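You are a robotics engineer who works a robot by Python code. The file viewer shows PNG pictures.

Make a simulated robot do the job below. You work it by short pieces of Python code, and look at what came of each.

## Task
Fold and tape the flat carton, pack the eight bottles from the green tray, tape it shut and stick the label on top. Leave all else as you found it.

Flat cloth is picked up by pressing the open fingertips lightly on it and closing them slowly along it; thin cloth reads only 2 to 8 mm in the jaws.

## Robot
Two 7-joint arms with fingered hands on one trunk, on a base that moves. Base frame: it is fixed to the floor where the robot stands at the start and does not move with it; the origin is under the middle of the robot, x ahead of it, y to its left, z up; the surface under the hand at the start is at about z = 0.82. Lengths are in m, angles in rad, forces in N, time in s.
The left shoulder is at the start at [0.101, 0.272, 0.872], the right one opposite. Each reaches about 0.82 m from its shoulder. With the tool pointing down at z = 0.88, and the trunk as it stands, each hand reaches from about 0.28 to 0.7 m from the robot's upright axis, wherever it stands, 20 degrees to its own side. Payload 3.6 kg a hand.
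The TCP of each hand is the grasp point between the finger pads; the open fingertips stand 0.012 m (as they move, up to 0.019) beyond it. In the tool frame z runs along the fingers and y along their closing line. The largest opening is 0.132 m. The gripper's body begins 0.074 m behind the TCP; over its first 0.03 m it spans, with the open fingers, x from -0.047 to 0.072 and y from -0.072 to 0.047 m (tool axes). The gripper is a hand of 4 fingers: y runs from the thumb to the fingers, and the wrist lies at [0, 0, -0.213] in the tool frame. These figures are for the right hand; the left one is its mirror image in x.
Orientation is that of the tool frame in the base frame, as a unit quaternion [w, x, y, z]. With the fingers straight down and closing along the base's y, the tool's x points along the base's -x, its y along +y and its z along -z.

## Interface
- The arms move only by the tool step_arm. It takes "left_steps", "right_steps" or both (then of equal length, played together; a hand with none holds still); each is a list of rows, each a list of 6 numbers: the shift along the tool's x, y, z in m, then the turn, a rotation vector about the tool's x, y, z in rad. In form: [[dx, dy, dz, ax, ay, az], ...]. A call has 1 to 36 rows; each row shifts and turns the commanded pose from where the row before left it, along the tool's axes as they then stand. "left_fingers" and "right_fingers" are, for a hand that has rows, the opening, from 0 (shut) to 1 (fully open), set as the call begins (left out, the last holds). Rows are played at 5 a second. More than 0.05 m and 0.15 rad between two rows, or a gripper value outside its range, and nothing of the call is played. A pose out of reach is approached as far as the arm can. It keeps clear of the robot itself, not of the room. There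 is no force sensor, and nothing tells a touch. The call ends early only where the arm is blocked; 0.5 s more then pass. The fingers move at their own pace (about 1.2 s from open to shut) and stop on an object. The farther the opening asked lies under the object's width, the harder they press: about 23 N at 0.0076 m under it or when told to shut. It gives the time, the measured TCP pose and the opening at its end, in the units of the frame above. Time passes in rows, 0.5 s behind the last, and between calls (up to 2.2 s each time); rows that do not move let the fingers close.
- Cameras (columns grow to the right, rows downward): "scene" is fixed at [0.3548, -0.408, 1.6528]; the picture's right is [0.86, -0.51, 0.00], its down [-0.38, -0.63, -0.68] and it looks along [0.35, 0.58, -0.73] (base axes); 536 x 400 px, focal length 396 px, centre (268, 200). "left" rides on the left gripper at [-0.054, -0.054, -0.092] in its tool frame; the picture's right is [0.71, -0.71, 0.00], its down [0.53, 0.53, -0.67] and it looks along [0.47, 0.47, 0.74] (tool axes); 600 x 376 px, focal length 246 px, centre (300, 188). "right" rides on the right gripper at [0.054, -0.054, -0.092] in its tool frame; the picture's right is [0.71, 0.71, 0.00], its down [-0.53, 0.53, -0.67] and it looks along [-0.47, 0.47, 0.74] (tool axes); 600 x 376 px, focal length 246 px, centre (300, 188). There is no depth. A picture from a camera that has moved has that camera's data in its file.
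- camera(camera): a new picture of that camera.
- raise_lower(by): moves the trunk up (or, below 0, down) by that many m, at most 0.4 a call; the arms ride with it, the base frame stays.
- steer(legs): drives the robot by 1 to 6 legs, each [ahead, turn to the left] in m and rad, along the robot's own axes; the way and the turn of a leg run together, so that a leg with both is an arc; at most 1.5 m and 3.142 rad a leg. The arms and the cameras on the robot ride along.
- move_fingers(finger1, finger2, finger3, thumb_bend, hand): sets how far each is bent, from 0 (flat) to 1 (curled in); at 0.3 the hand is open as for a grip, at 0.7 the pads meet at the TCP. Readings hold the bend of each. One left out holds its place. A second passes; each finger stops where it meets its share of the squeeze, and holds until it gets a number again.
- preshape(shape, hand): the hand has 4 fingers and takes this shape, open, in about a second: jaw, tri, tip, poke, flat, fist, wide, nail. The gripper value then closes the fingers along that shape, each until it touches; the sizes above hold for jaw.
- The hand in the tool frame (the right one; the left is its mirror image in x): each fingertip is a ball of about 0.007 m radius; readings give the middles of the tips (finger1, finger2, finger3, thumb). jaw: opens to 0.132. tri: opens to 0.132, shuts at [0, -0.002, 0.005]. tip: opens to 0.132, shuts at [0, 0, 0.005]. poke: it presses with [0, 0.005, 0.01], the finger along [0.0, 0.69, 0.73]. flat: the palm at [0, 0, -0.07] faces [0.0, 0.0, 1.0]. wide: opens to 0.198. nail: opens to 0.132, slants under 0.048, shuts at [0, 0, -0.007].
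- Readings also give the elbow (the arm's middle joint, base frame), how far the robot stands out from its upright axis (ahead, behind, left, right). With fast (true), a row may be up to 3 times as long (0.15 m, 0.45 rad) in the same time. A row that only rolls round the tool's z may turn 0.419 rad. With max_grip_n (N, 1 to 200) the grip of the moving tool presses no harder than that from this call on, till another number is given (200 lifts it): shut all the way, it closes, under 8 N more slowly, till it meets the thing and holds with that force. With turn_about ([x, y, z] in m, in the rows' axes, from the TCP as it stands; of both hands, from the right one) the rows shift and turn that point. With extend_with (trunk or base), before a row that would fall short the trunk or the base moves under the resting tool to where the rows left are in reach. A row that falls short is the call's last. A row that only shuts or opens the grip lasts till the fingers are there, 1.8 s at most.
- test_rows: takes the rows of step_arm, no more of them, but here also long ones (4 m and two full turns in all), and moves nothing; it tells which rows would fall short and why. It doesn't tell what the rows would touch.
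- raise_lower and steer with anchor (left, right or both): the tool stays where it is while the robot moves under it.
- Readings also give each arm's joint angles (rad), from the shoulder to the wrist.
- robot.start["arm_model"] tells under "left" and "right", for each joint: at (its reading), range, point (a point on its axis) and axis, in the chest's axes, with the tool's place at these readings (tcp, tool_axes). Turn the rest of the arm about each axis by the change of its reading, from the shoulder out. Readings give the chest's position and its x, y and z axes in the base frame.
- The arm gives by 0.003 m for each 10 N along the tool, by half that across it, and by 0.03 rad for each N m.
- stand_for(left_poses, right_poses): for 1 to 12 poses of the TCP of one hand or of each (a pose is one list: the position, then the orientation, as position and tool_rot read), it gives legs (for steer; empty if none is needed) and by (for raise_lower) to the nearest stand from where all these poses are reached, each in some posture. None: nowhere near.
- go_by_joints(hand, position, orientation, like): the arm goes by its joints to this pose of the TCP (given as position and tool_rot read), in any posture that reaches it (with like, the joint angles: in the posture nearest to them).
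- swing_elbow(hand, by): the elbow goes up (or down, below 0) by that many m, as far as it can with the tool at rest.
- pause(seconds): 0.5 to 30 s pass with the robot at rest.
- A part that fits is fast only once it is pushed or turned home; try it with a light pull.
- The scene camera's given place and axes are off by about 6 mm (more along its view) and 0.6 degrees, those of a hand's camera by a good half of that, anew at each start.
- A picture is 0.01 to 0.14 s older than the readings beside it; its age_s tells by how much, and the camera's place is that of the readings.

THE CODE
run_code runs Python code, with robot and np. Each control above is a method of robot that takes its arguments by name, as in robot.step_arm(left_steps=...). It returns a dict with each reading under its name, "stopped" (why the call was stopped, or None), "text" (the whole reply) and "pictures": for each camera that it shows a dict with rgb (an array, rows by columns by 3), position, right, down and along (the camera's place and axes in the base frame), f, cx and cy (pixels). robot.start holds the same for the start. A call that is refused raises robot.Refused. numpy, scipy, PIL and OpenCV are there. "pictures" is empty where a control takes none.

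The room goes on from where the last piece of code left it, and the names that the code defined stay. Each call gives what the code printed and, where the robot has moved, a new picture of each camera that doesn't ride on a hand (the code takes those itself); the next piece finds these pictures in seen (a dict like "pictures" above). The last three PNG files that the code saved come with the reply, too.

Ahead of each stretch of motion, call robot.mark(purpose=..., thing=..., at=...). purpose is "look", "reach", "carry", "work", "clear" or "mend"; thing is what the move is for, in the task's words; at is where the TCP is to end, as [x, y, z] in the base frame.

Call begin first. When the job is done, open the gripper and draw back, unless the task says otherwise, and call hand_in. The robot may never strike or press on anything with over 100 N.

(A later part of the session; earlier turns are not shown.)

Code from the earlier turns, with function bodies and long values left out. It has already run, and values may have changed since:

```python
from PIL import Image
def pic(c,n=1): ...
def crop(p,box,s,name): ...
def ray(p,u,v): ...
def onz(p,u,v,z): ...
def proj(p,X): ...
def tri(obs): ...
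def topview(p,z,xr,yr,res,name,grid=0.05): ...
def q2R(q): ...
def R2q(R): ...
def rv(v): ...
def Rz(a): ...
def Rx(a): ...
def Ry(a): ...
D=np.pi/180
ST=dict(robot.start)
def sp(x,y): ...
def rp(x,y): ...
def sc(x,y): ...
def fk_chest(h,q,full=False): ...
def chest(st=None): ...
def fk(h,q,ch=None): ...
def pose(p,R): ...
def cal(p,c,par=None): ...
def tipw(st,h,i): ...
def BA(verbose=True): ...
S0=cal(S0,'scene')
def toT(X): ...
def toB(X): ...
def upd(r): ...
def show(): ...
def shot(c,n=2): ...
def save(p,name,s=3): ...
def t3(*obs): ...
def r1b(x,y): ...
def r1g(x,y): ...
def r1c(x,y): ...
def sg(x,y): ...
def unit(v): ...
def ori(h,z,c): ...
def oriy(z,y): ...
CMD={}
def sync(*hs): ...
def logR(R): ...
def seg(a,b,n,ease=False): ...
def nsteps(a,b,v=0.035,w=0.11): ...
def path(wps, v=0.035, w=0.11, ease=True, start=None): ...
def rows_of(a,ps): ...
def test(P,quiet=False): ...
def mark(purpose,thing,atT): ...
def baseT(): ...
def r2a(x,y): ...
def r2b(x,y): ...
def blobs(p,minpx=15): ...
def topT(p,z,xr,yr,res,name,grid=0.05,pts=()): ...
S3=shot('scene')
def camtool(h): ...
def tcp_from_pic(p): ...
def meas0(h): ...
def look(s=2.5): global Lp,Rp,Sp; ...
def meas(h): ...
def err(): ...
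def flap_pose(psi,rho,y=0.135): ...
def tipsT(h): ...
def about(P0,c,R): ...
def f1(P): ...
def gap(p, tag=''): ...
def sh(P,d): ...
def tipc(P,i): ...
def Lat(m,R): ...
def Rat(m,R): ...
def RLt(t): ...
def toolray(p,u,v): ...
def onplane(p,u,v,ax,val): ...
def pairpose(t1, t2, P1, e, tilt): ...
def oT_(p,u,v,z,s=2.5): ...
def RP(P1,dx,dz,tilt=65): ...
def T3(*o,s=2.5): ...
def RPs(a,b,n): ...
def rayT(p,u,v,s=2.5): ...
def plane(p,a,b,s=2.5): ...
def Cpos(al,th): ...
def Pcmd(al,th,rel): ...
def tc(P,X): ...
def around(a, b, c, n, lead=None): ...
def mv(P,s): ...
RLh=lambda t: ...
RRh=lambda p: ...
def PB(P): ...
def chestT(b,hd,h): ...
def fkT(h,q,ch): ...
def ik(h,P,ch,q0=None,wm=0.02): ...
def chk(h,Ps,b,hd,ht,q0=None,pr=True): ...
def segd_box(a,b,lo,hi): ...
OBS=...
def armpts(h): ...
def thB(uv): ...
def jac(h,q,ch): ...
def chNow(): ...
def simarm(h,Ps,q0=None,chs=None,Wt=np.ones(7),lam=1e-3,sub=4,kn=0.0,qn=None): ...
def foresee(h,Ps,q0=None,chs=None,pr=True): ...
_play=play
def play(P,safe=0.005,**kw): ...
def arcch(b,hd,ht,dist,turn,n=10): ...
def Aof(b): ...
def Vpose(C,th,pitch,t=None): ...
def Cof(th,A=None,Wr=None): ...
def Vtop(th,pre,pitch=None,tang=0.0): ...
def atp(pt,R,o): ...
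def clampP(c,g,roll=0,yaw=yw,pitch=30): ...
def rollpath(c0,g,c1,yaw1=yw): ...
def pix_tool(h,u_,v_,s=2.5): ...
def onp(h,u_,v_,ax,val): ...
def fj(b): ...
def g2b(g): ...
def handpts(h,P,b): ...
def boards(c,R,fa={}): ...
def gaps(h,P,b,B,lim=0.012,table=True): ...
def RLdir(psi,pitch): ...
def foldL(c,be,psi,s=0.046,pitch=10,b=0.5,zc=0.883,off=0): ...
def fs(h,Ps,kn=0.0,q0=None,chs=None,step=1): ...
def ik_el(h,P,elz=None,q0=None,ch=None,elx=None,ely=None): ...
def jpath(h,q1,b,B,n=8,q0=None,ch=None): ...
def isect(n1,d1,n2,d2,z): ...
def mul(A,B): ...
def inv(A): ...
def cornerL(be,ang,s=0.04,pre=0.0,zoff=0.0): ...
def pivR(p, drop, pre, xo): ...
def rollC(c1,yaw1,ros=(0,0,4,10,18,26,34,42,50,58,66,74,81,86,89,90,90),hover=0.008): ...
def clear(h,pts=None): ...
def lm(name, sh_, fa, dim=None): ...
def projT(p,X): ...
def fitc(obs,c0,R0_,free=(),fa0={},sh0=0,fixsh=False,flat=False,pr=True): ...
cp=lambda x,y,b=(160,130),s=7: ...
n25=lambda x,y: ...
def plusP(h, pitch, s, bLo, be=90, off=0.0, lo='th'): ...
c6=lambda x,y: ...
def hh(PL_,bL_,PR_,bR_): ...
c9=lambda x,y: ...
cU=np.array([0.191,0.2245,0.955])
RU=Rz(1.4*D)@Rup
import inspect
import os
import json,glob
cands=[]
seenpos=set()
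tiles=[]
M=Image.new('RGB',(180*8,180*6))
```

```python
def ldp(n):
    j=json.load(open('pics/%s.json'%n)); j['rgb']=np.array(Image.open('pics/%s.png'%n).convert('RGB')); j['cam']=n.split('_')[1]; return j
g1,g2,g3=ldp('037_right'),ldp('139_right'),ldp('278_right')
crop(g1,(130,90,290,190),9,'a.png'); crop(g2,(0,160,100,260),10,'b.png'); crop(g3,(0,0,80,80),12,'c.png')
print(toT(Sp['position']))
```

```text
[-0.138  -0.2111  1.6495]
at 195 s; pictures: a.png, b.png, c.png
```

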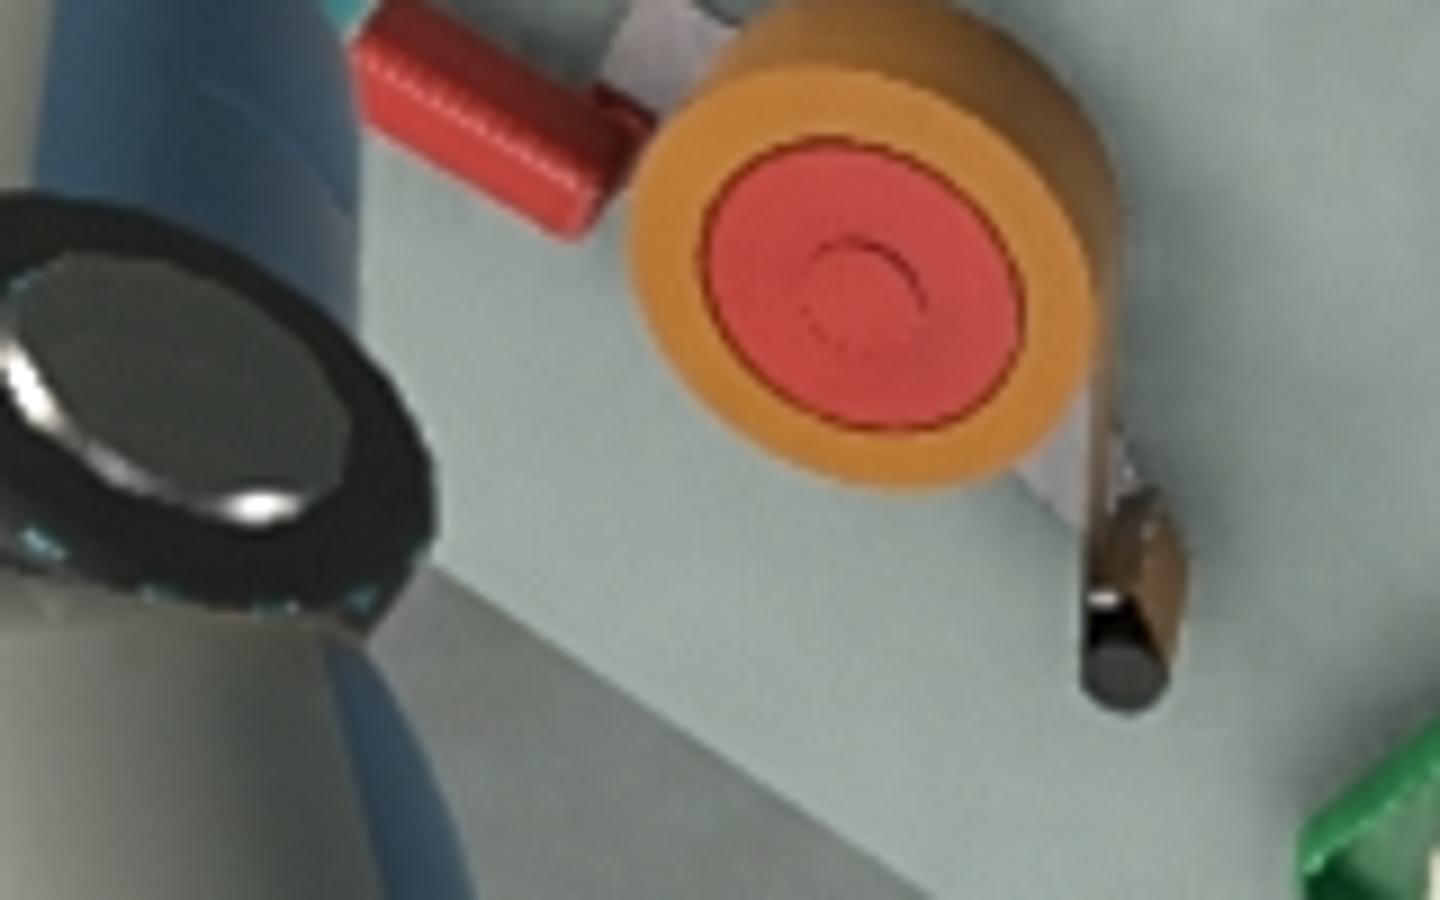

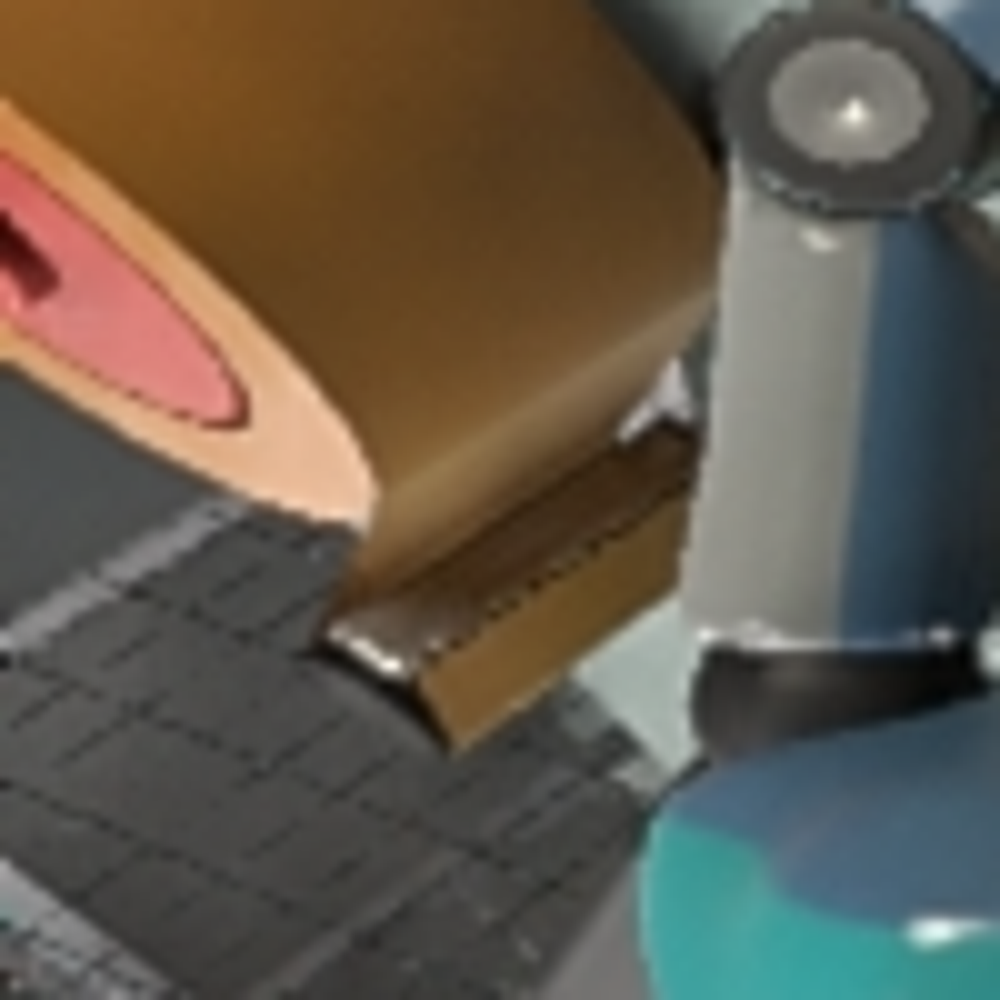

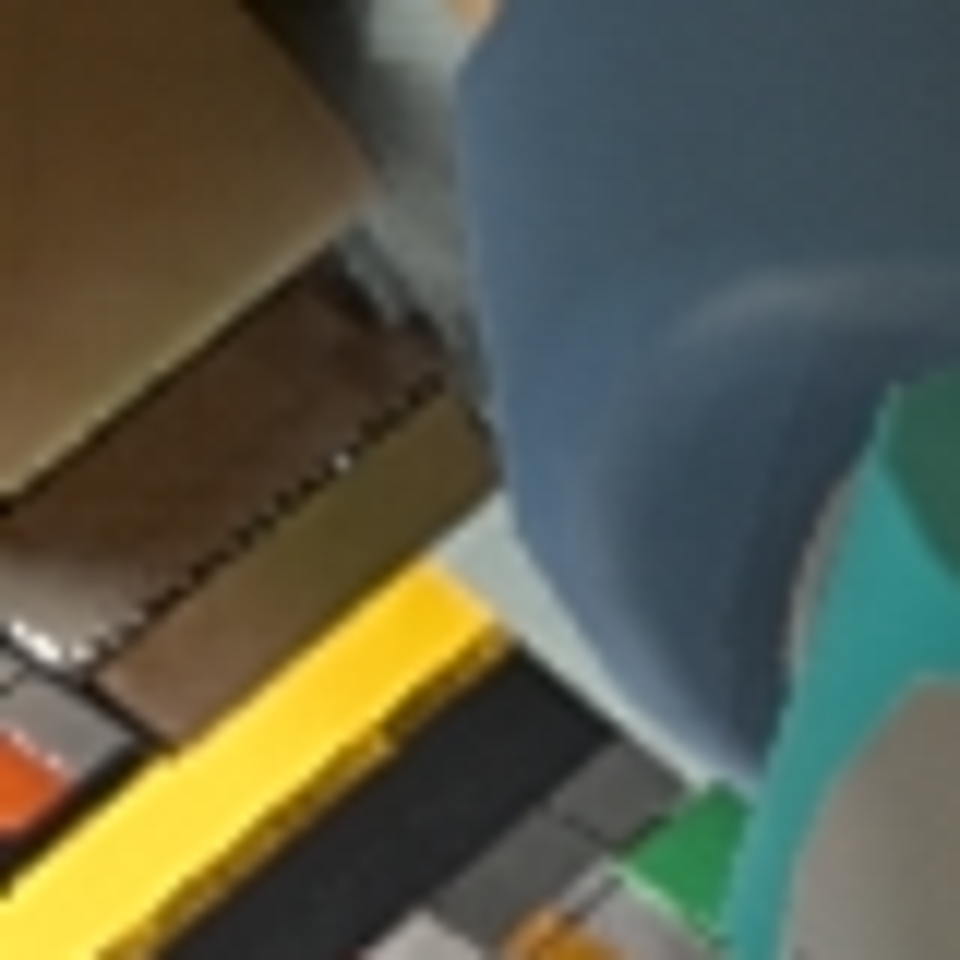

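```python
def cS(x,y): return (S0,285+x/11,145+y/11)
def cG(x,y): return (g1,130+x/9,90+y/9)
for n,a,b in [('roller top',cS(212,172),cG(1125,675)),('blade top',cS(225,236),cG(1104,597)),('roll top',cS(428,460),cG(862,292)),('plate corner',cS(632,768),cG(640,0))]:
    print(n,T3(a,b,s=1))
import cv2
def topview(p,z,x0,x1,y0,y1,res=0.0003):
    xs=np.arange(x1,x0,-res); ys=np.arange(y1,y0,-res); XX,YY=np.meshgrid(xs,ys,indexing='ij')
    P=np.stack([XX,YY,np.full_like(XX,z)],-1).reshape(-1,3)
    o=toB(np.zeros(3)); M=np.stack([toB(e)-o for e in np.eye(3)],1); d=P@M.T+o-np.array(p['position'])
    u=p['cx']+p['f']*(d@np.array(p['right']))/(d@np.array(p['along'])); v=p['cy']+p['f']*(d@np.array(p['down']))/(d@np.array(p['along']))
    im=cv2.remap(p['rgb'],(u-0.5).reshape(XX.shape).astype(np.float32),(v-0.5).reshape(XX.shape).astype(np.float32),cv2.INTER_CUBIC)
    for x in np.arange(np.ceil(x0/0.02)*0.02,x1,0.02):
        r=int((x1-x)/res); im[min(r,im.shape[0]-1),::4]=(255,255,0); cv2.putText(im,'%.2f'%x,(2,r),0,0.45,(0,0,255),1)
    for y in np.arange(np.ceil(y0/0.02)*0.02,y1,0.02):
        c=int((y1-y)/res); im[::4,min(c,im.shape[1]-1)]=(255,255,0); cv2.putText(im,'%.2f'%y,(c,12),0,0.45,(0,0,255),1)
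    return im
Image.fromarray(np.vstack([topview(S0,0.877,0.43,0.6,0.03,0.4),topview(g1,0.877,0.43,0.6,0.03,0.4)])).save('a.png')
```

```text
roller top (array([0.5417, 0.3617, 0.8779]), [[0.0, -0.0], [0.0, -0.0]])
blade top (array([0.5269, 0.3424, 0.8769]), [[0.1, -0.0], [0.1, -0.0]])
roll top (array([0.5011, 0.2488, 0.8793]), [[-0.1, 0.1], [-0.1, 0.1]])
plate corner (array([0.5123, 0.1775, 0.8152]), [[0.7, -0.4], [0.9, -0.4]])
at 195 s; pictures: a.png
```

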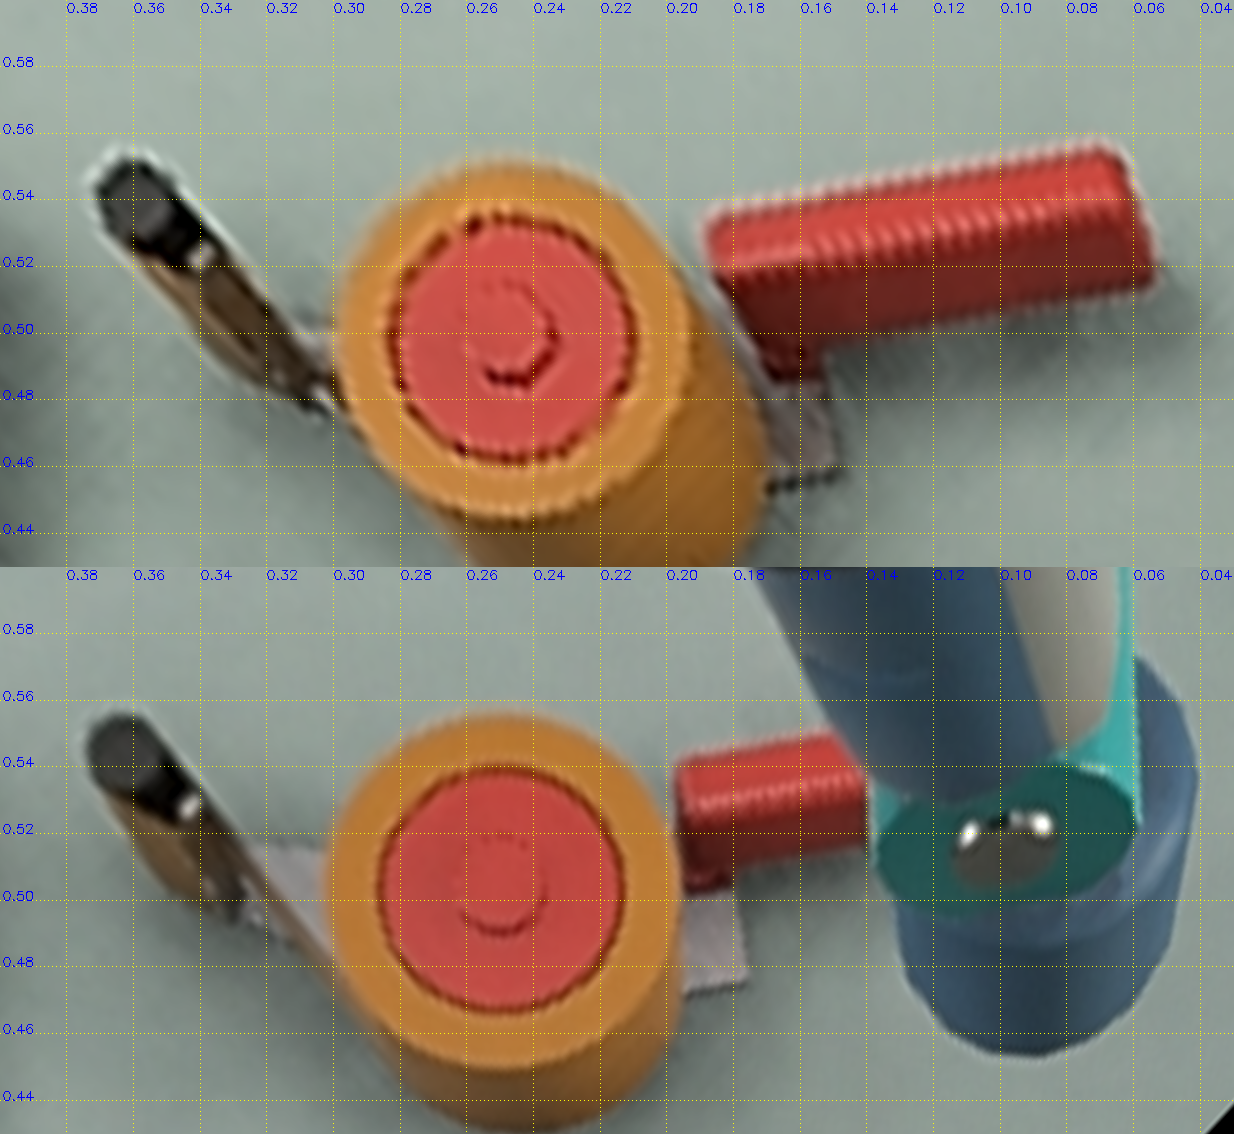

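```python
save(S0,'a.png',2.5)
crop(Sp,(0,200,260,400),5,'b.png')
print(robot.start['text'][:1500] if 'text' in robot.start else robot.start.keys())
print(ST['text'][:1500])
```

```text
time_s: 0.0
left_position: [0.5001, 0.2629, 0.9655]
left_tool_rot: [-0.001, 0.0, 1.0, 0.0]
left_grip_width: 0.1319
left_shape: jaw
left_bend: [0.3, 0.3, 0.3, 0.3]
left_fingertips: [[-0.0728, 0.0005, 0.005], [0.0004, 0.0734, 0.0059], [0.0735, 0.0, 0.0049], [0.0, -0.0732, 0.005]]
left_joint angles: [2.389, 1.168, -1.395, 1.361, -1.056, 2.011, -0.745]
left_elbow: [0.3076, 0.4327, 1.0456]
right_position: [0.4597, -0.147, 1.0095]
right_tool_rot: [-0.001, 0.0, 1.0, 0.0]
right_grip_width: 0.1319
right_shape: jaw
right_bend: [0.3, 0.3, 0.3, 0.3]
right_fingertips: [[0.0719, -0.0004, 0.004], [-0.0002, 0.0718, 0.0053], [-0.0721, 0.0004, 0.0048], [0.0002, -0.0736, 0.0048]]
right_joint angles: [2.545, 0.925, -1.398, 1.276, 2.227, -2.011, -0.515]
right_elbow: [0.3146, -0.357, 1.0848]
trunk travel left (down, up): [-0.125, 0.551]
robot x, y, heading: [-0.0033, 0.0011, -0.0]
stands out: [0.58, 0.25, 0.501, 0.423]
chest position: [0.0608, -0.0006, 0.8476]
chest axes: [[0.9594, 0.0, -0.282], [0.0, 1.0, 0.0], [0.282, 0.0, 0.9594]]
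time_s: 0.0
left_position: [0.5001, 0.2629, 0.9655]
left_tool_rot: [-0.001, 0.0, 1.0, 0.0]
left_grip_width: 0.1319
left_shape: jaw
left_bend: [0.3, 0.3, 0.3, 0.3]
left_fingertips: [[-0.0728, 0.0005, 0.005], [0.0004, 0.0734, 0.0059], [0.0735, 0.0, 0.0049], [0.0, -0.0732, 0.005]]
left_joint angles: [2.389, 1.168, -1.395, 1.361, -1.056, 2.011, -0.745]
left_elbow: [0.3076, 0.4327, 1.0456]
right_position: [0.4597, -0.147, 1.0095]
right_tool_rot: [-0.001, 0.0, 1.0, 0.0]
right_grip_width: 0.1319
right_shape: jaw
right_bend: [0.3, 0.3, 0.3, 0.3]
right_fingertips: [[0.0719, -0.0004, 0.004], [-0.0002, 0.0718, 0.0053], [-0.0721, 0.0004, 0.0048], [0.0002, -0.0736, 0.0048]]
right_joint angles: [2.545, 0.925, -1.398, 1.276, 2.227, -2.011, -0.515]
right_elbow: [0.3146, -0.357, 1.0848]
trunk travel left (down, up): [-0.125, 0.551]
robot x, y, heading: [-0.0033, 0.0011, -0.0]
stands out: [0.58, 0.25, 0.501, 0.423]
chest position: [0.0608, -0.0006, 0.8476]
chest axes: [[0.9594, 0.0, -0.282], [0.0, 1.0, 0.0], [0.282, 0.0, 0.9594]]
at 195 s; pictures: a.png, b.png
```

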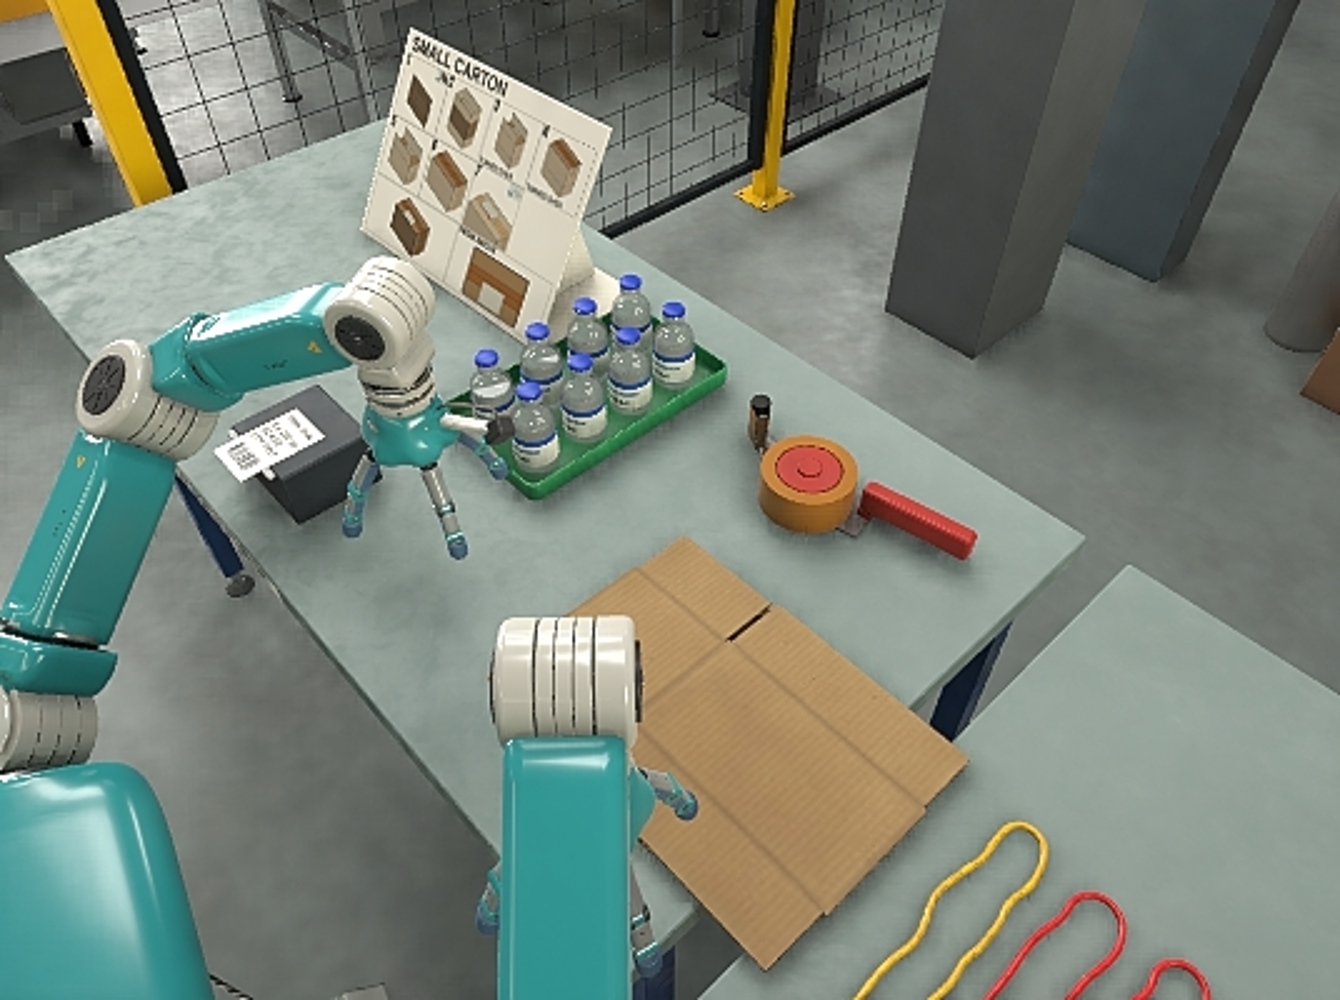

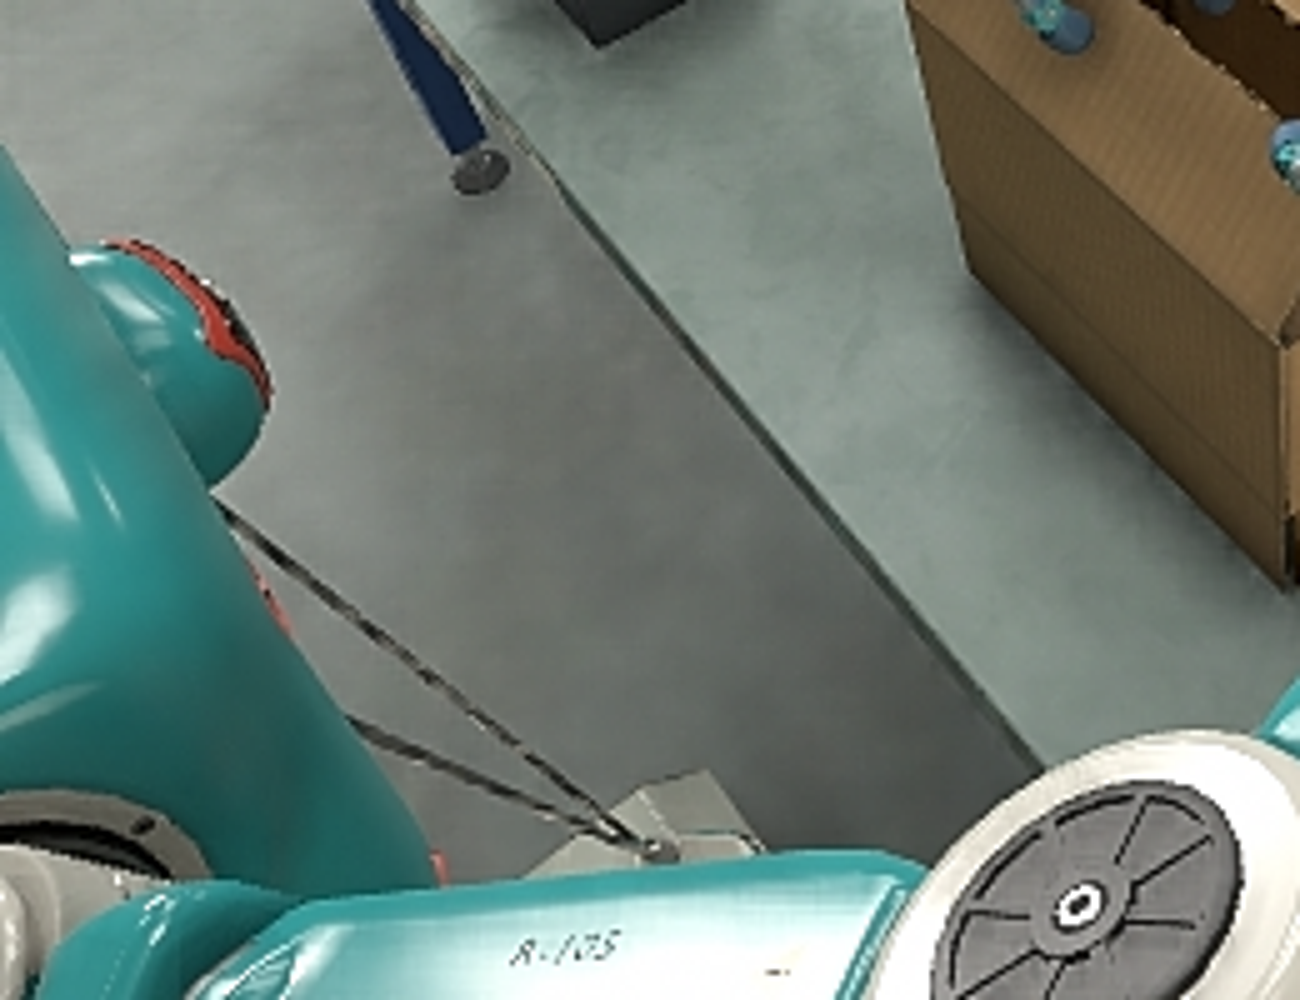

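```python
gA=unit(np.array([0.2,-0.98,0])); gB=np.cross([0,0,-1.],gA); gO=np.array([0.5417,0.3617,0.850])
print(gA,gB)
def grip(cdir): return (gO+gA*0.212+gB*0.042,ori('right',[0,0,-1],cdir))
def relmove(P,b0,h0,b1,h1):
    R=Rz((h1-h0)*D); return (np.array([*b1,0])+R@(P[0]-np.array([*b0,0])),R@P[1])
b0,h0=baseT(); h0=np.degrees(h0)
def arcend(b,hd,dist,turn):
    n=50;b=np.array(b,float)
    for i in range(n):
        a=(hd+turn*(i+0.5)/n)*D; b=b+dist/n*np.array([np.cos(a),np.sin(a)])
    return b,hd+turn
b1,h1=arcend(b0,h0,0.12,30); print(b1,h1)
for nm,c in [('+a',gA),('-b',-gB),('+b',gB)]:
    G=grip(c); pre=sh(G,[-0.02,0.03,0.17]); pre0=relmove(pre,b1,h1,b0,h0)
    print(nm,'pre0',pre0[0])
    Ps=path({'right':[pre0]},v=0.03)['right']; o=simarm('right',Ps); print(' at pre',np.round(o[-1][0],2),np.round(o[-1][1][3],2))
    ch=chestT(b1,h1,0.25); o=simarm('right',seg(pre,G,8),o[-1][0],[ch]); print(' at grip',np.round(o[-1][0],2),np.round(o[-1][1][3],2),o[-1][2])
```

```text
[ 0.2    -0.9798  0.    ] [-0.9798 -0.2    -0.    ]
[-0.2099  0.3984] 30.317522138721124
+a pre0 [ 0.1989 -0.1923  1.02  ]
 at pre [ 2.02  1.25 -2.33  0.94 -0.83  1.43  0.93] [-0.08 -0.12  1.25]
 at grip [ 1.6   1.17 -2.27  0.81 -0.72  1.15  0.79] [0.27 0.11 1.16] 2.0043858968447803e-08
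-b pre0 [ 0.1989 -0.1923  1.02  ]
 at pre [ 1.92  1.3  -2.08  0.94 -0.99  1.5  -0.59] [-0.08 -0.13  1.24]
 at grip [ 1.52  1.21 -2.05  0.81 -0.89  1.2  -0.73] [0.27 0.1  1.15] 1.915319248032023e-08
+b pre0 [ 0.1989 -0.1923  1.02  ]
 at pre [ 2.1   1.19 -2.57  0.94 -0.65  1.37  2.43] [-0.07 -0.1   1.27]
 at grip [ 1.66  1.12 -2.47  0.81 -0.54  1.11  2.3 ] [0.27 0.12 1.17] 2.0436089778857132e-08
at 195 s; pictures: none, as the robot has not moved
```

```python
G=grip(gA)
for dist,turn in [(0.12,18),(0.12,22),(0.12,26),(0.10,26)]:
    b1,h1=arcend(b0,h0,dist,turn); pre=sh(G,[-0.02,0.03,0.17]); pre0=relmove(pre,b1,h1,b0,h0)
    o=simarm('right',path({'right':[pre0]},v=0.03)['right']); ch=chestT(b1,h1,0.25); o=simarm('right',seg(pre,G,8),o[-1][0],[ch])
    print(dist,turn,b1,' at grip',np.round(o[-1][0],2),np.round(o[-1][1][3],2),'%.4f'%o[-1][2])
    oL=simarm('left',[CMD['left']]*10,None,arcch(b0,h0,0.25,dist,turn)); print('    left',np.round(oL[-1][0],2),np.round(oL[-1][1][3],2))
GF=(gO,np.stack([gA,gB,[0,0,-1.]],1)); G2T=mul(inv(GF),G)   # tool pose in gun frame
def gunP(y,z,phi,x=0.19,yaw=0):
    a=np.array([0,np.sin(phi*D),np.cos(phi*D)]); b=np.array([0,-np.cos(phi*D),np.sin(phi*D)]); return (np.array([x,y,z]),Rz(yaw*D)@np.stack([a,b,np.cross(a,b)],1))
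keys=[(0.04,0.99,-10),(0.09,0.975,-10),(0.09,1.025,-10),(0.105,1.035,-5),(0.2,1.035,5),(0.35,1.035,20),(0.362,1.023,40),(0.362,0.955,58),(0.37,0.96,30)]
b1,h1=arcend(b0,h0,0.12,24)
for bb,hh_ in [(b0,0),(b0,-10),((-0.36,0.36),-10),((-0.30,0.37),8)]:
    print(bb,hh_)
    up=sh(G,[-0.03,-0.03,0.2]); q=simarm('right',[G,up],[1.6,1.17,-2.27,0.6,-0.72,1.15,0.79],[chestT(b1,h1,0.25)])[-1][0]
    up0=relmove(up,b1,h1,bb,hh_); Ps=path({'right':[mul(gunP(*k),G2T) for k in keys]},v=0.03,start={'right':up0})['right']
    o=fs('right',Ps,q0=q,chs=[chestT(bb,hh_,0.25)],step=5)
```

```text
0.12 18 [-0.2064  0.3865]  at grip [-1.15 -0.4  -2.57  0.03 -2.86 -2.01  3.  ] [-0.38  0.23  0.99] 1.1354
    left [ 2.54  0.02 -2.02  1.08  0.11  0.93  2.16] [-0.02  0.55  1.31]
0.12 22 [-0.2074  0.3905]  at grip [ 1.5   0.79 -2.21  0.31 -0.62  1.35  0.67] [0.26 0.14 1.1 ] 0.0000
    left [ 2.53 -0.07 -1.99  0.94  0.11  1.    2.15] [-0.03  0.54  1.3 ]
0.12 26 [-0.2085  0.3945]  at grip [ 1.57  1.01 -2.25  0.65 -0.68  1.21  0.75] [0.27 0.12 1.14] 0.0000
    left [ 2.52 -0.18 -1.97  0.78  0.11  1.09  2.14] [-0.04  0.53  1.28]
0.1 26 [-0.2278  0.3899]  at grip [ 1.35  0.72 -2.17  0.03 -0.58  1.55  0.52] [0.25 0.18 1.05] 0.0449
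    left [ 2.46 -0.24 -2.    0.6   0.1   1.19  2.13] [-0.05  0.52  1.25]
[-0.3243  0.3671] 0
0 [ 0.218 -0.178  1.054] q [ 2.05  1.18 -2.31  0.84 -0.83  1.48  0.8 ] elb [-0.07 -0.1   1.26] wr [ 0.21 -0.17  1.21] {} 
5 [ 0.211 -0.146  1.086] q [ 2.41  1.38 -2.43  1.47 -1.27  1.14  0.99] elb [-0.15 -0.13  1.31] wr [ 0.16 -0.11  1.23] {} 
10 [ 0.202 -0.101  1.13 ] q [ 2.68  1.58 -2.54  2.   -2.01  0.99  1.21] elb [-0.21 -0.16  1.3 ] wr [ 0.09 -0.05  1.22] {} 
15 [ 0.194 -0.059  1.171] q [ 2.72  1.81 -2.57  2.26 -2.69  0.88  1.17] elb [-0.24 -0.19  1.25] wr [ 0.04 -0.03  1.2 ] {} 
20 [ 0.19  -0.013  1.184] q [ 2.54  1.82 -2.44  2.36 -2.86  0.83  1.25] elb [-0.24 -0.2   1.24] wr [ 0.03 -0.01  1.18] {} 0.033
25 [0.19  0.045 1.243] q [ 2.47  1.67 -2.13  2.35 -2.77  0.97  1.06] elb [-0.21 -0.17  1.27] wr [0.03 0.04 1.24] {} 
30 [0.19  0.177 1.25 ] q [ 2.51  1.19 -2.03  2.31 -2.61  1.27  1.14] elb [-0.13 -0.07  1.35] wr [0.03 0.18 1.25] {} 
35 [0.19  0.334 1.249] q [ 2.54  0.66 -1.91  2.01 -2.37  1.4   1.06] elb [-0.09  0.09  1.38] wr [0.03 0.33 1.25] {} 
40 [0.19 0.45 1.22] q [ 2.56  0.27 -1.9   1.66 -2.23  1.39  0.75] elb [-0.09  0.2   1.36] wr [0.03 0.45 1.22] {} 
45 [0.19  0.512 1.119] q [ 2.47 -0.06 -1.99  1.43 -2.21  1.4   0.55] elb [-0.09  0.29  1.29] wr [0.03 0.51 1.12] {} 
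50 [0.19  0.451 1.155] q [ 2.48  0.18 -1.95  1.69 -2.3   1.45  0.92] elb [-0.08  0.23  1.33] wr [0.03 0.45 1.16] {} 
51 [0.19  0.44  1.165] q [ 2.48  0.23 -1.94  1.74 -2.32  1.46  0.98] elb [-0.07  0.21  1.34] wr [0.03 0.44 1.16] {} 
[-0.3243  0.3671] -10
0 [ 0.117 -0.262  1.054] q [ 2.05  1.18 -2.31  0.83 -0.83  1.48  0.8 ] elb [-0.15 -0.14  1.26] wr [ 0.11 -0.26  1.21] {} 
5 [ 0.133 -0.214  1.084] q [ 2.37  1.33 -2.4   1.43 -1.21  1.12  0.98] elb [-0.22 -0.14  1.31] wr [ 0.09 -0.17  1.23] {} 
10 [ 0.155 -0.146  1.125] q [ 2.58  1.41 -2.48  1.91 -1.9   0.86  1.27] elb [-0.26 -0.15  1.32] wr [ 0.05 -0.09  1.22] {} 
15 [ 0.176 -0.081  1.165] q [ 2.51  1.49 -2.41  2.14 -2.69  0.79  1.47] elb [-0.27 -0.16  1.3 ] wr [ 0.03 -0.05  1.2 ] {} 
20 [ 0.19  -0.038  1.191] q [ 1.98  1.6  -1.82  2.17 -2.86  0.72  1.28] elb [-0.26 -0.2   1.24] wr [ 0.03 -0.04  1.18] {} 0.027
25 [0.19  0.028 1.235] q [ 1.83  1.46 -1.43  2.19 -2.77  0.92  0.97] elb [-0.22 -0.18  1.24] wr [0.03 0.03 1.23] {} 
30 [0.19  0.157 1.249] q [ 2.01  1.09 -1.45  2.16 -2.69  1.27  0.86] elb [-0.13 -0.11  1.27] wr [0.03 0.16 1.25] {} 
35 [0.19  0.299 1.249] q [ 2.16  0.65 -1.48  1.94 -2.61  1.48  0.78] elb [-0.08  0.02  1.3 ] wr [0.03 0.3  1.25] {} 
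40 [0.19  0.425 1.23 ] q [ 2.28  0.26 -1.53  1.58 -2.53  1.49  0.56] elb [-0.07  0.15  1.3 ] wr [0.03 0.42 1.23] {} 
45 [0.19  0.5   1.144] q [ 2.29 -0.07 -1.67  1.32 -2.51  1.46  0.34] elb [-0.08  0.24  1.25] wr [0.03 0.5  1.14] {} 
50 [0.19  0.469 1.142] q [ 2.24  0.03 -1.66  1.46 -2.57  1.51  0.54] elb [-0.07  0.21  1.26] wr [0.03 0.47 1.14] {} 
52 [0.19  0.44  1.165] q [ 2.22  0.15 -1.61  1.58 -2.6   1.54  0.68] elb [-0.06  0.17  1.27] wr [0.03 0.44 1.16] {} 
(-0.36, 0.36) -10
0 [ 0.082 -0.269  1.054] q [ 2.04  1.17 -2.31  0.83 -0.83  1.48  0.8 ] elb [-0.19 -0.14  1.26] wr [ 0.08 -0.26  1.21] {} 
5 [ 0.105 -0.219  1.084] q [ 2.35  1.3  -2.39  1.4  -1.19  1.12  0.97] elb [-0.25 -0.15  1.31] wr [ 0.06 -0.18  1.23] {} 
10 [ 0.138 -0.149  1.125] q [ 2.54  1.34 -2.48  1.85 -1.87  0.82  1.28] elb [-0.28 -0.14  1.33] wr [ 0.03 -0.09  1.22] {} 
15 [ 0.169 -0.082  1.165] q [ 2.45  1.39 -2.38  2.04 -2.69  0.76  1.52] elb [-0.28 -0.16  1.31] wr [ 0.02 -0.05  1.2 ] {} 
20 [ 0.19  -0.038  1.191] q [ 1.91  1.49 -1.76  2.05 -2.86  0.71  1.27] elb [-0.26 -0.19  1.24] wr [ 0.03 -0.04  1.18] {} 0.026
25 [0.19  0.028 1.235] q [ 1.79  1.36 -1.4   2.06 -2.78  0.9   0.95] elb [-0.22 -0.18  1.23] wr [0.03 0.03 1.23] {} 
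30 [0.19  0.157 1.249] q [ 1.97  1.02 -1.44  2.03 -2.72  1.21  0.83] elb [-0.15 -0.1   1.26] wr [0.03 0.16 1.25] {} 
35 [0.19  0.299 1.249] q [ 2.11  0.6  -1.47  1.8  -2.65  1.39  0.73] elb [-0.1   0.02  1.29] wr [0.03 0.3  1.25] {} 
40 [0.19  0.425 1.23 ] q [ 2.24  0.21 -1.53  1.43 -2.57  1.39  0.5 ] elb [-0.1   0.15  1.28] wr [0.03 0.42 1.23] {} 
45 [0.19  0.5   1.144] q [ 2.23 -0.12 -1.68  1.13 -2.55  1.35  0.27] elb [-0.11  0.24  1.23] wr [0.03 0.5  1.14] {} 
50 [0.19  0.469 1.142] q [ 2.19 -0.01 -1.66  1.29 -2.61  1.41  0.48] elb [-0.09  0.21  1.24] wr [0.03 0.47 1.14] {} 
52 [0.19  0.44  1.165] q [ 2.17  0.11 -1.61  1.42 -2.64  1.44  0.62] elb [-0.09  0.17  1.25] wr [0.03 0.44 1.16] {} 
(-0.3, 0.37) 8
0 [ 0.31  -0.097  1.054] q [ 2.06  1.19 -2.32  0.85 -0.84  1.48  0.8 ] elb [ 0.01 -0.06  1.26] wr [ 0.3  -0.09  1.21] {} 
5 [ 0.28  -0.082  1.088] q [ 2.49  1.45 -2.47  1.56 -1.36  1.18  1.03] elb [-0.08 -0.11  1.3 ] wr [ 0.22 -0.04  1.23] {} 
10 [ 0.24  -0.062  1.135] q [ 2.84  1.86 -2.56  2.15 -2.14  1.22  1.07] elb [-0.15 -0.18  1.24] wr [ 0.12 -0.01  1.22] {} 
15 [ 0.204 -0.045  1.176] q [ 2.81  2.34 -2.4   2.43 -2.56  1.07  0.59] elb [-0.2 -0.2  1.1] wr [ 0.05 -0.03  1.2 ] {} 
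20 [0.19  0.012 1.176] q [ 2.88  2.37 -2.56  2.51 -2.82  1.02  0.61] elb [-0.2  -0.2   1.09] wr [ 0.04 -0.    1.18] {} 0.022
25 [0.19  0.064 1.244] q [ 2.97  1.95 -2.5   2.51 -2.65  1.16  0.8 ] elb [-0.16 -0.19  1.22] wr [0.04 0.06 1.25] {} 0.009
30 [0.19  0.196 1.25 ] q [ 2.83  1.21 -2.33  2.48 -2.5   1.34  1.24] elb [-0.11 -0.04  1.38] wr [0.03 0.2  1.25] {} 
35 [0.19  0.363 1.249] q [ 2.76  0.63 -2.09  2.12 -2.18  1.4   1.18] elb [-0.09  0.14  1.41] wr [0.03 0.36 1.25] {} 
40 [0.19  0.466 1.212] q [ 2.72  0.27 -2.06  1.8  -2.06  1.38  0.83] elb [-0.09  0.24  1.38] wr [0.03 0.47 1.21] {} 
45 [0.19  0.52  1.103] q [ 2.58 -0.06 -2.12  1.6  -2.04  1.42  0.67] elb [-0.08  0.32  1.31] wr [0.03 0.52 1.1 ] {} 
50 [0.19  0.44  1.165] q [ 2.65  0.27 -2.09  1.93 -2.14  1.46  1.15] elb [-0.07  0.24  1.37] wr [0.03 0.44 1.16] {}
at 195 s; pictures: none, as the robot has not moved
```

```python
def segd(X,a,b):
    t=np.clip((X-a)@(b-a)/((b-a)@(b-a)),0,1); return np.linalg.norm(X-a-np.outer(t,b-a),axis=1)
def armhand(pts,h,P,b,r=0.055):
    X,Rr,N=handpts(h,P,b); d=np.min([segd(X,pts[i],pts[j]) for i,j in((1,3),(3,5),(5,6))],0)-Rr-r; i=d.argmin(); return round(float(d[i]),3),N[i]
tp=tipsT('left'); print(np.round((tp-cU)@RU,4))
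mid=(tp[0]+tp[2])/2; P0=CMD['left']
PLp=sh(about(P0,mid,rv(RU[:,1]*(3*D))),[0,0.004,-0.036]); print('pitch',np.degrees(np.arcsin(-PLp[1][2,2])))
PLp2=sh(about(P0,mid,rv(-RU[:,1]*(3*D))),[0,0.004,-0.036]); print('pitch',np.degrees(np.arcsin(-PLp2[1][2,2])))
Bf=boards(cU,RU,{'bX+':92,'bX-':92,'bY+':90,'bY-':90})
print(np.round((np.array(ST['left_fingertips'])),4))
for legs in [[(0.12,27)],[(0.10,0),(0.015,27)],[(0.06,-8),(0.055,35)]]:
    b1,h1=b0,h0; chs=[]
    for d_,t_ in legs: chs+=arcch(b1,h1,0.25,d_,t_,6); b1,h1=arcend(b1,h1,d_,t_)
    pre=sh(G,[-0.03,0.02,0.17]); pre0=relmove(pre,b1,h1,b0,h0)
    o=simarm('right',path({'right':[pre0]},v=0.03)['right']); ch=chestT(b1,h1,0.25); o=simarm('right',seg(pre,G,4),o[-1][0],[ch])
    print(legs,b1,pre0[0],' at grip',np.round(o[-1][0],2),np.round(o[-1][1][3],2),[armhand(x[1],'left',PLp,[0.53,0.47,0.53,0.88]) for x in o])
    oL=simarm('left',[PLp]*len(chs),None,chs); print('    left',np.round(oL[-1][0],2),np.round(oL[-1][1][3],2))
```

```text
[[ 0.0278  0.0411  0.1054]
 [-0.0105  0.0013  0.1297]
 [ 0.0283 -0.0399  0.1073]
 [ 0.0265  0.002   0.1253]]
pitch 58.00001671355016
pitch 63.99997979605414
[[-0.0393 -0.0001  0.0073]
 [ 0.0005  0.0453  0.005 ]
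 [ 0.0418  0.0006  0.0059]
 [-0.0001  0.0109 -0.0092]]
[(0.12, 27)] [-0.2089  0.3955] [ 0.2144 -0.1654  1.02  ]  at grip [ 1.58  1.05 -2.24  0.7  -0.7   1.19  0.77] [0.27 0.11 1.15] [(0.09, 'f2.p'), (0.078, 'f2.p'), (0.063, 'f2.p'), (0.046, 'f2.p')]
    left [ 2.46 -0.16 -1.94  0.89  0.1   0.95  2.08] [-0.03  0.55  1.27]
[(0.1, 0), (0.015, 27)] [-0.2099  0.3712] [ 0.2264 -0.1443  1.02  ]  at grip [ 1.59  1.01 -2.25  0.69 -0.69  1.2   0.81] [0.27 0.1  1.15] [(0.101, 'f2.p'), (0.09, 'f2.p'), (0.076, 'f2.p'), (0.06, 'f2.p')]
    left [ 2.45 -0.09 -1.94  0.99  0.07  0.91  2.05] [-0.03  0.55  1.28]
[(0.06, -8), (0.055, 35)] [-0.2111  0.3725] [ 0.2269 -0.146   1.02  ]  at grip [ 1.59  1.01 -2.24  0.67 -0.69  1.2   0.8 ] [0.27 0.1  1.15] [(0.1, 'f2.p'), (0.088, 'f2.p'), (0.074, 'f2.p'), (0.058, 'f2.p')]
    left [ 2.44 -0.09 -1.94  0.98  0.07  0.92  2.05] [-0.03  0.55  1.28]
at 195 s; pictures: none, as the robot has not moved
```

```python
PLp=PLp2
b1,h1=arcend(b0,h0,0.12,27.5)
pre=sh(G,[-0.02,0.05,0.17]); pre0=relmove(pre,b1,h1,b0,h0)
Pr=seg(CMD['right'],pre0,12,True); Pl=seg(CMD['left'],PLp,12,True)
B=boards(cU,RU,{'bX+':80,'bX-':80,'bY+':47,'bY-':47})
print([gaps('right',P,[0.48,0.68,0.48,0.35],B,0.02) for P in Pr])
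mark('work','long flaps of the carton',PLp[0])
play({'left':Pl,'right':Pr},right_fingers=0.65)
err(); print(np.round((tipsT('left')-cU)@RU,4)); look()
```

```text
[{}, {}, {}, {}, {}, {}, {}, {}, {}, {}, {}, {}]
  left elbow z 1.286..1.298 end [-0.02  0.54  1.29] q [ 2.29  0.22 -2.23  1.01 -0.02  0.96  2.17] min|q6| 0.96 margin 0.32 (j3) err 0.000 {}
  right elbow z 1.245..1.261 end [-0.05 -0.1   1.24] q [ 1.96  1.14 -2.23  0.86 -0.84  1.46  0.95] min|q6| 1.32 margin 0.34 (j3) err 0.000 {}
left pos [0.1897 0.2556 1.0393] err mm [ 0.2 -2.5 10.2] rot err [-0.017 -0.013  0.007] w 0.0194 bend [0.58, 0.47, 0.54, 0.87] q [ 2.32  0.22 -2.26  1.02  0.03  0.95  2.15] elb z 1.2933
right pos [ 0.2314 -0.1492  1.0198] err mm [-1.  -0.6 -0.2] rot err [0.004 0.002 0.002] w 0.0862 bend [0.44, 0.44, 0.44, 0.44] q [ 1.94  1.16 -2.15  0.86 -0.89  1.49  0.97] elb z 1.24
[[ 0.0286  0.0283  0.0798]
 [-0.0115  0.0001  0.1004]
 [ 0.0292 -0.0328  0.0802]
 [ 0.0259  0.0001  0.1006]]
at 198 s; pictures: scene, a.png, b.png, c.png
```

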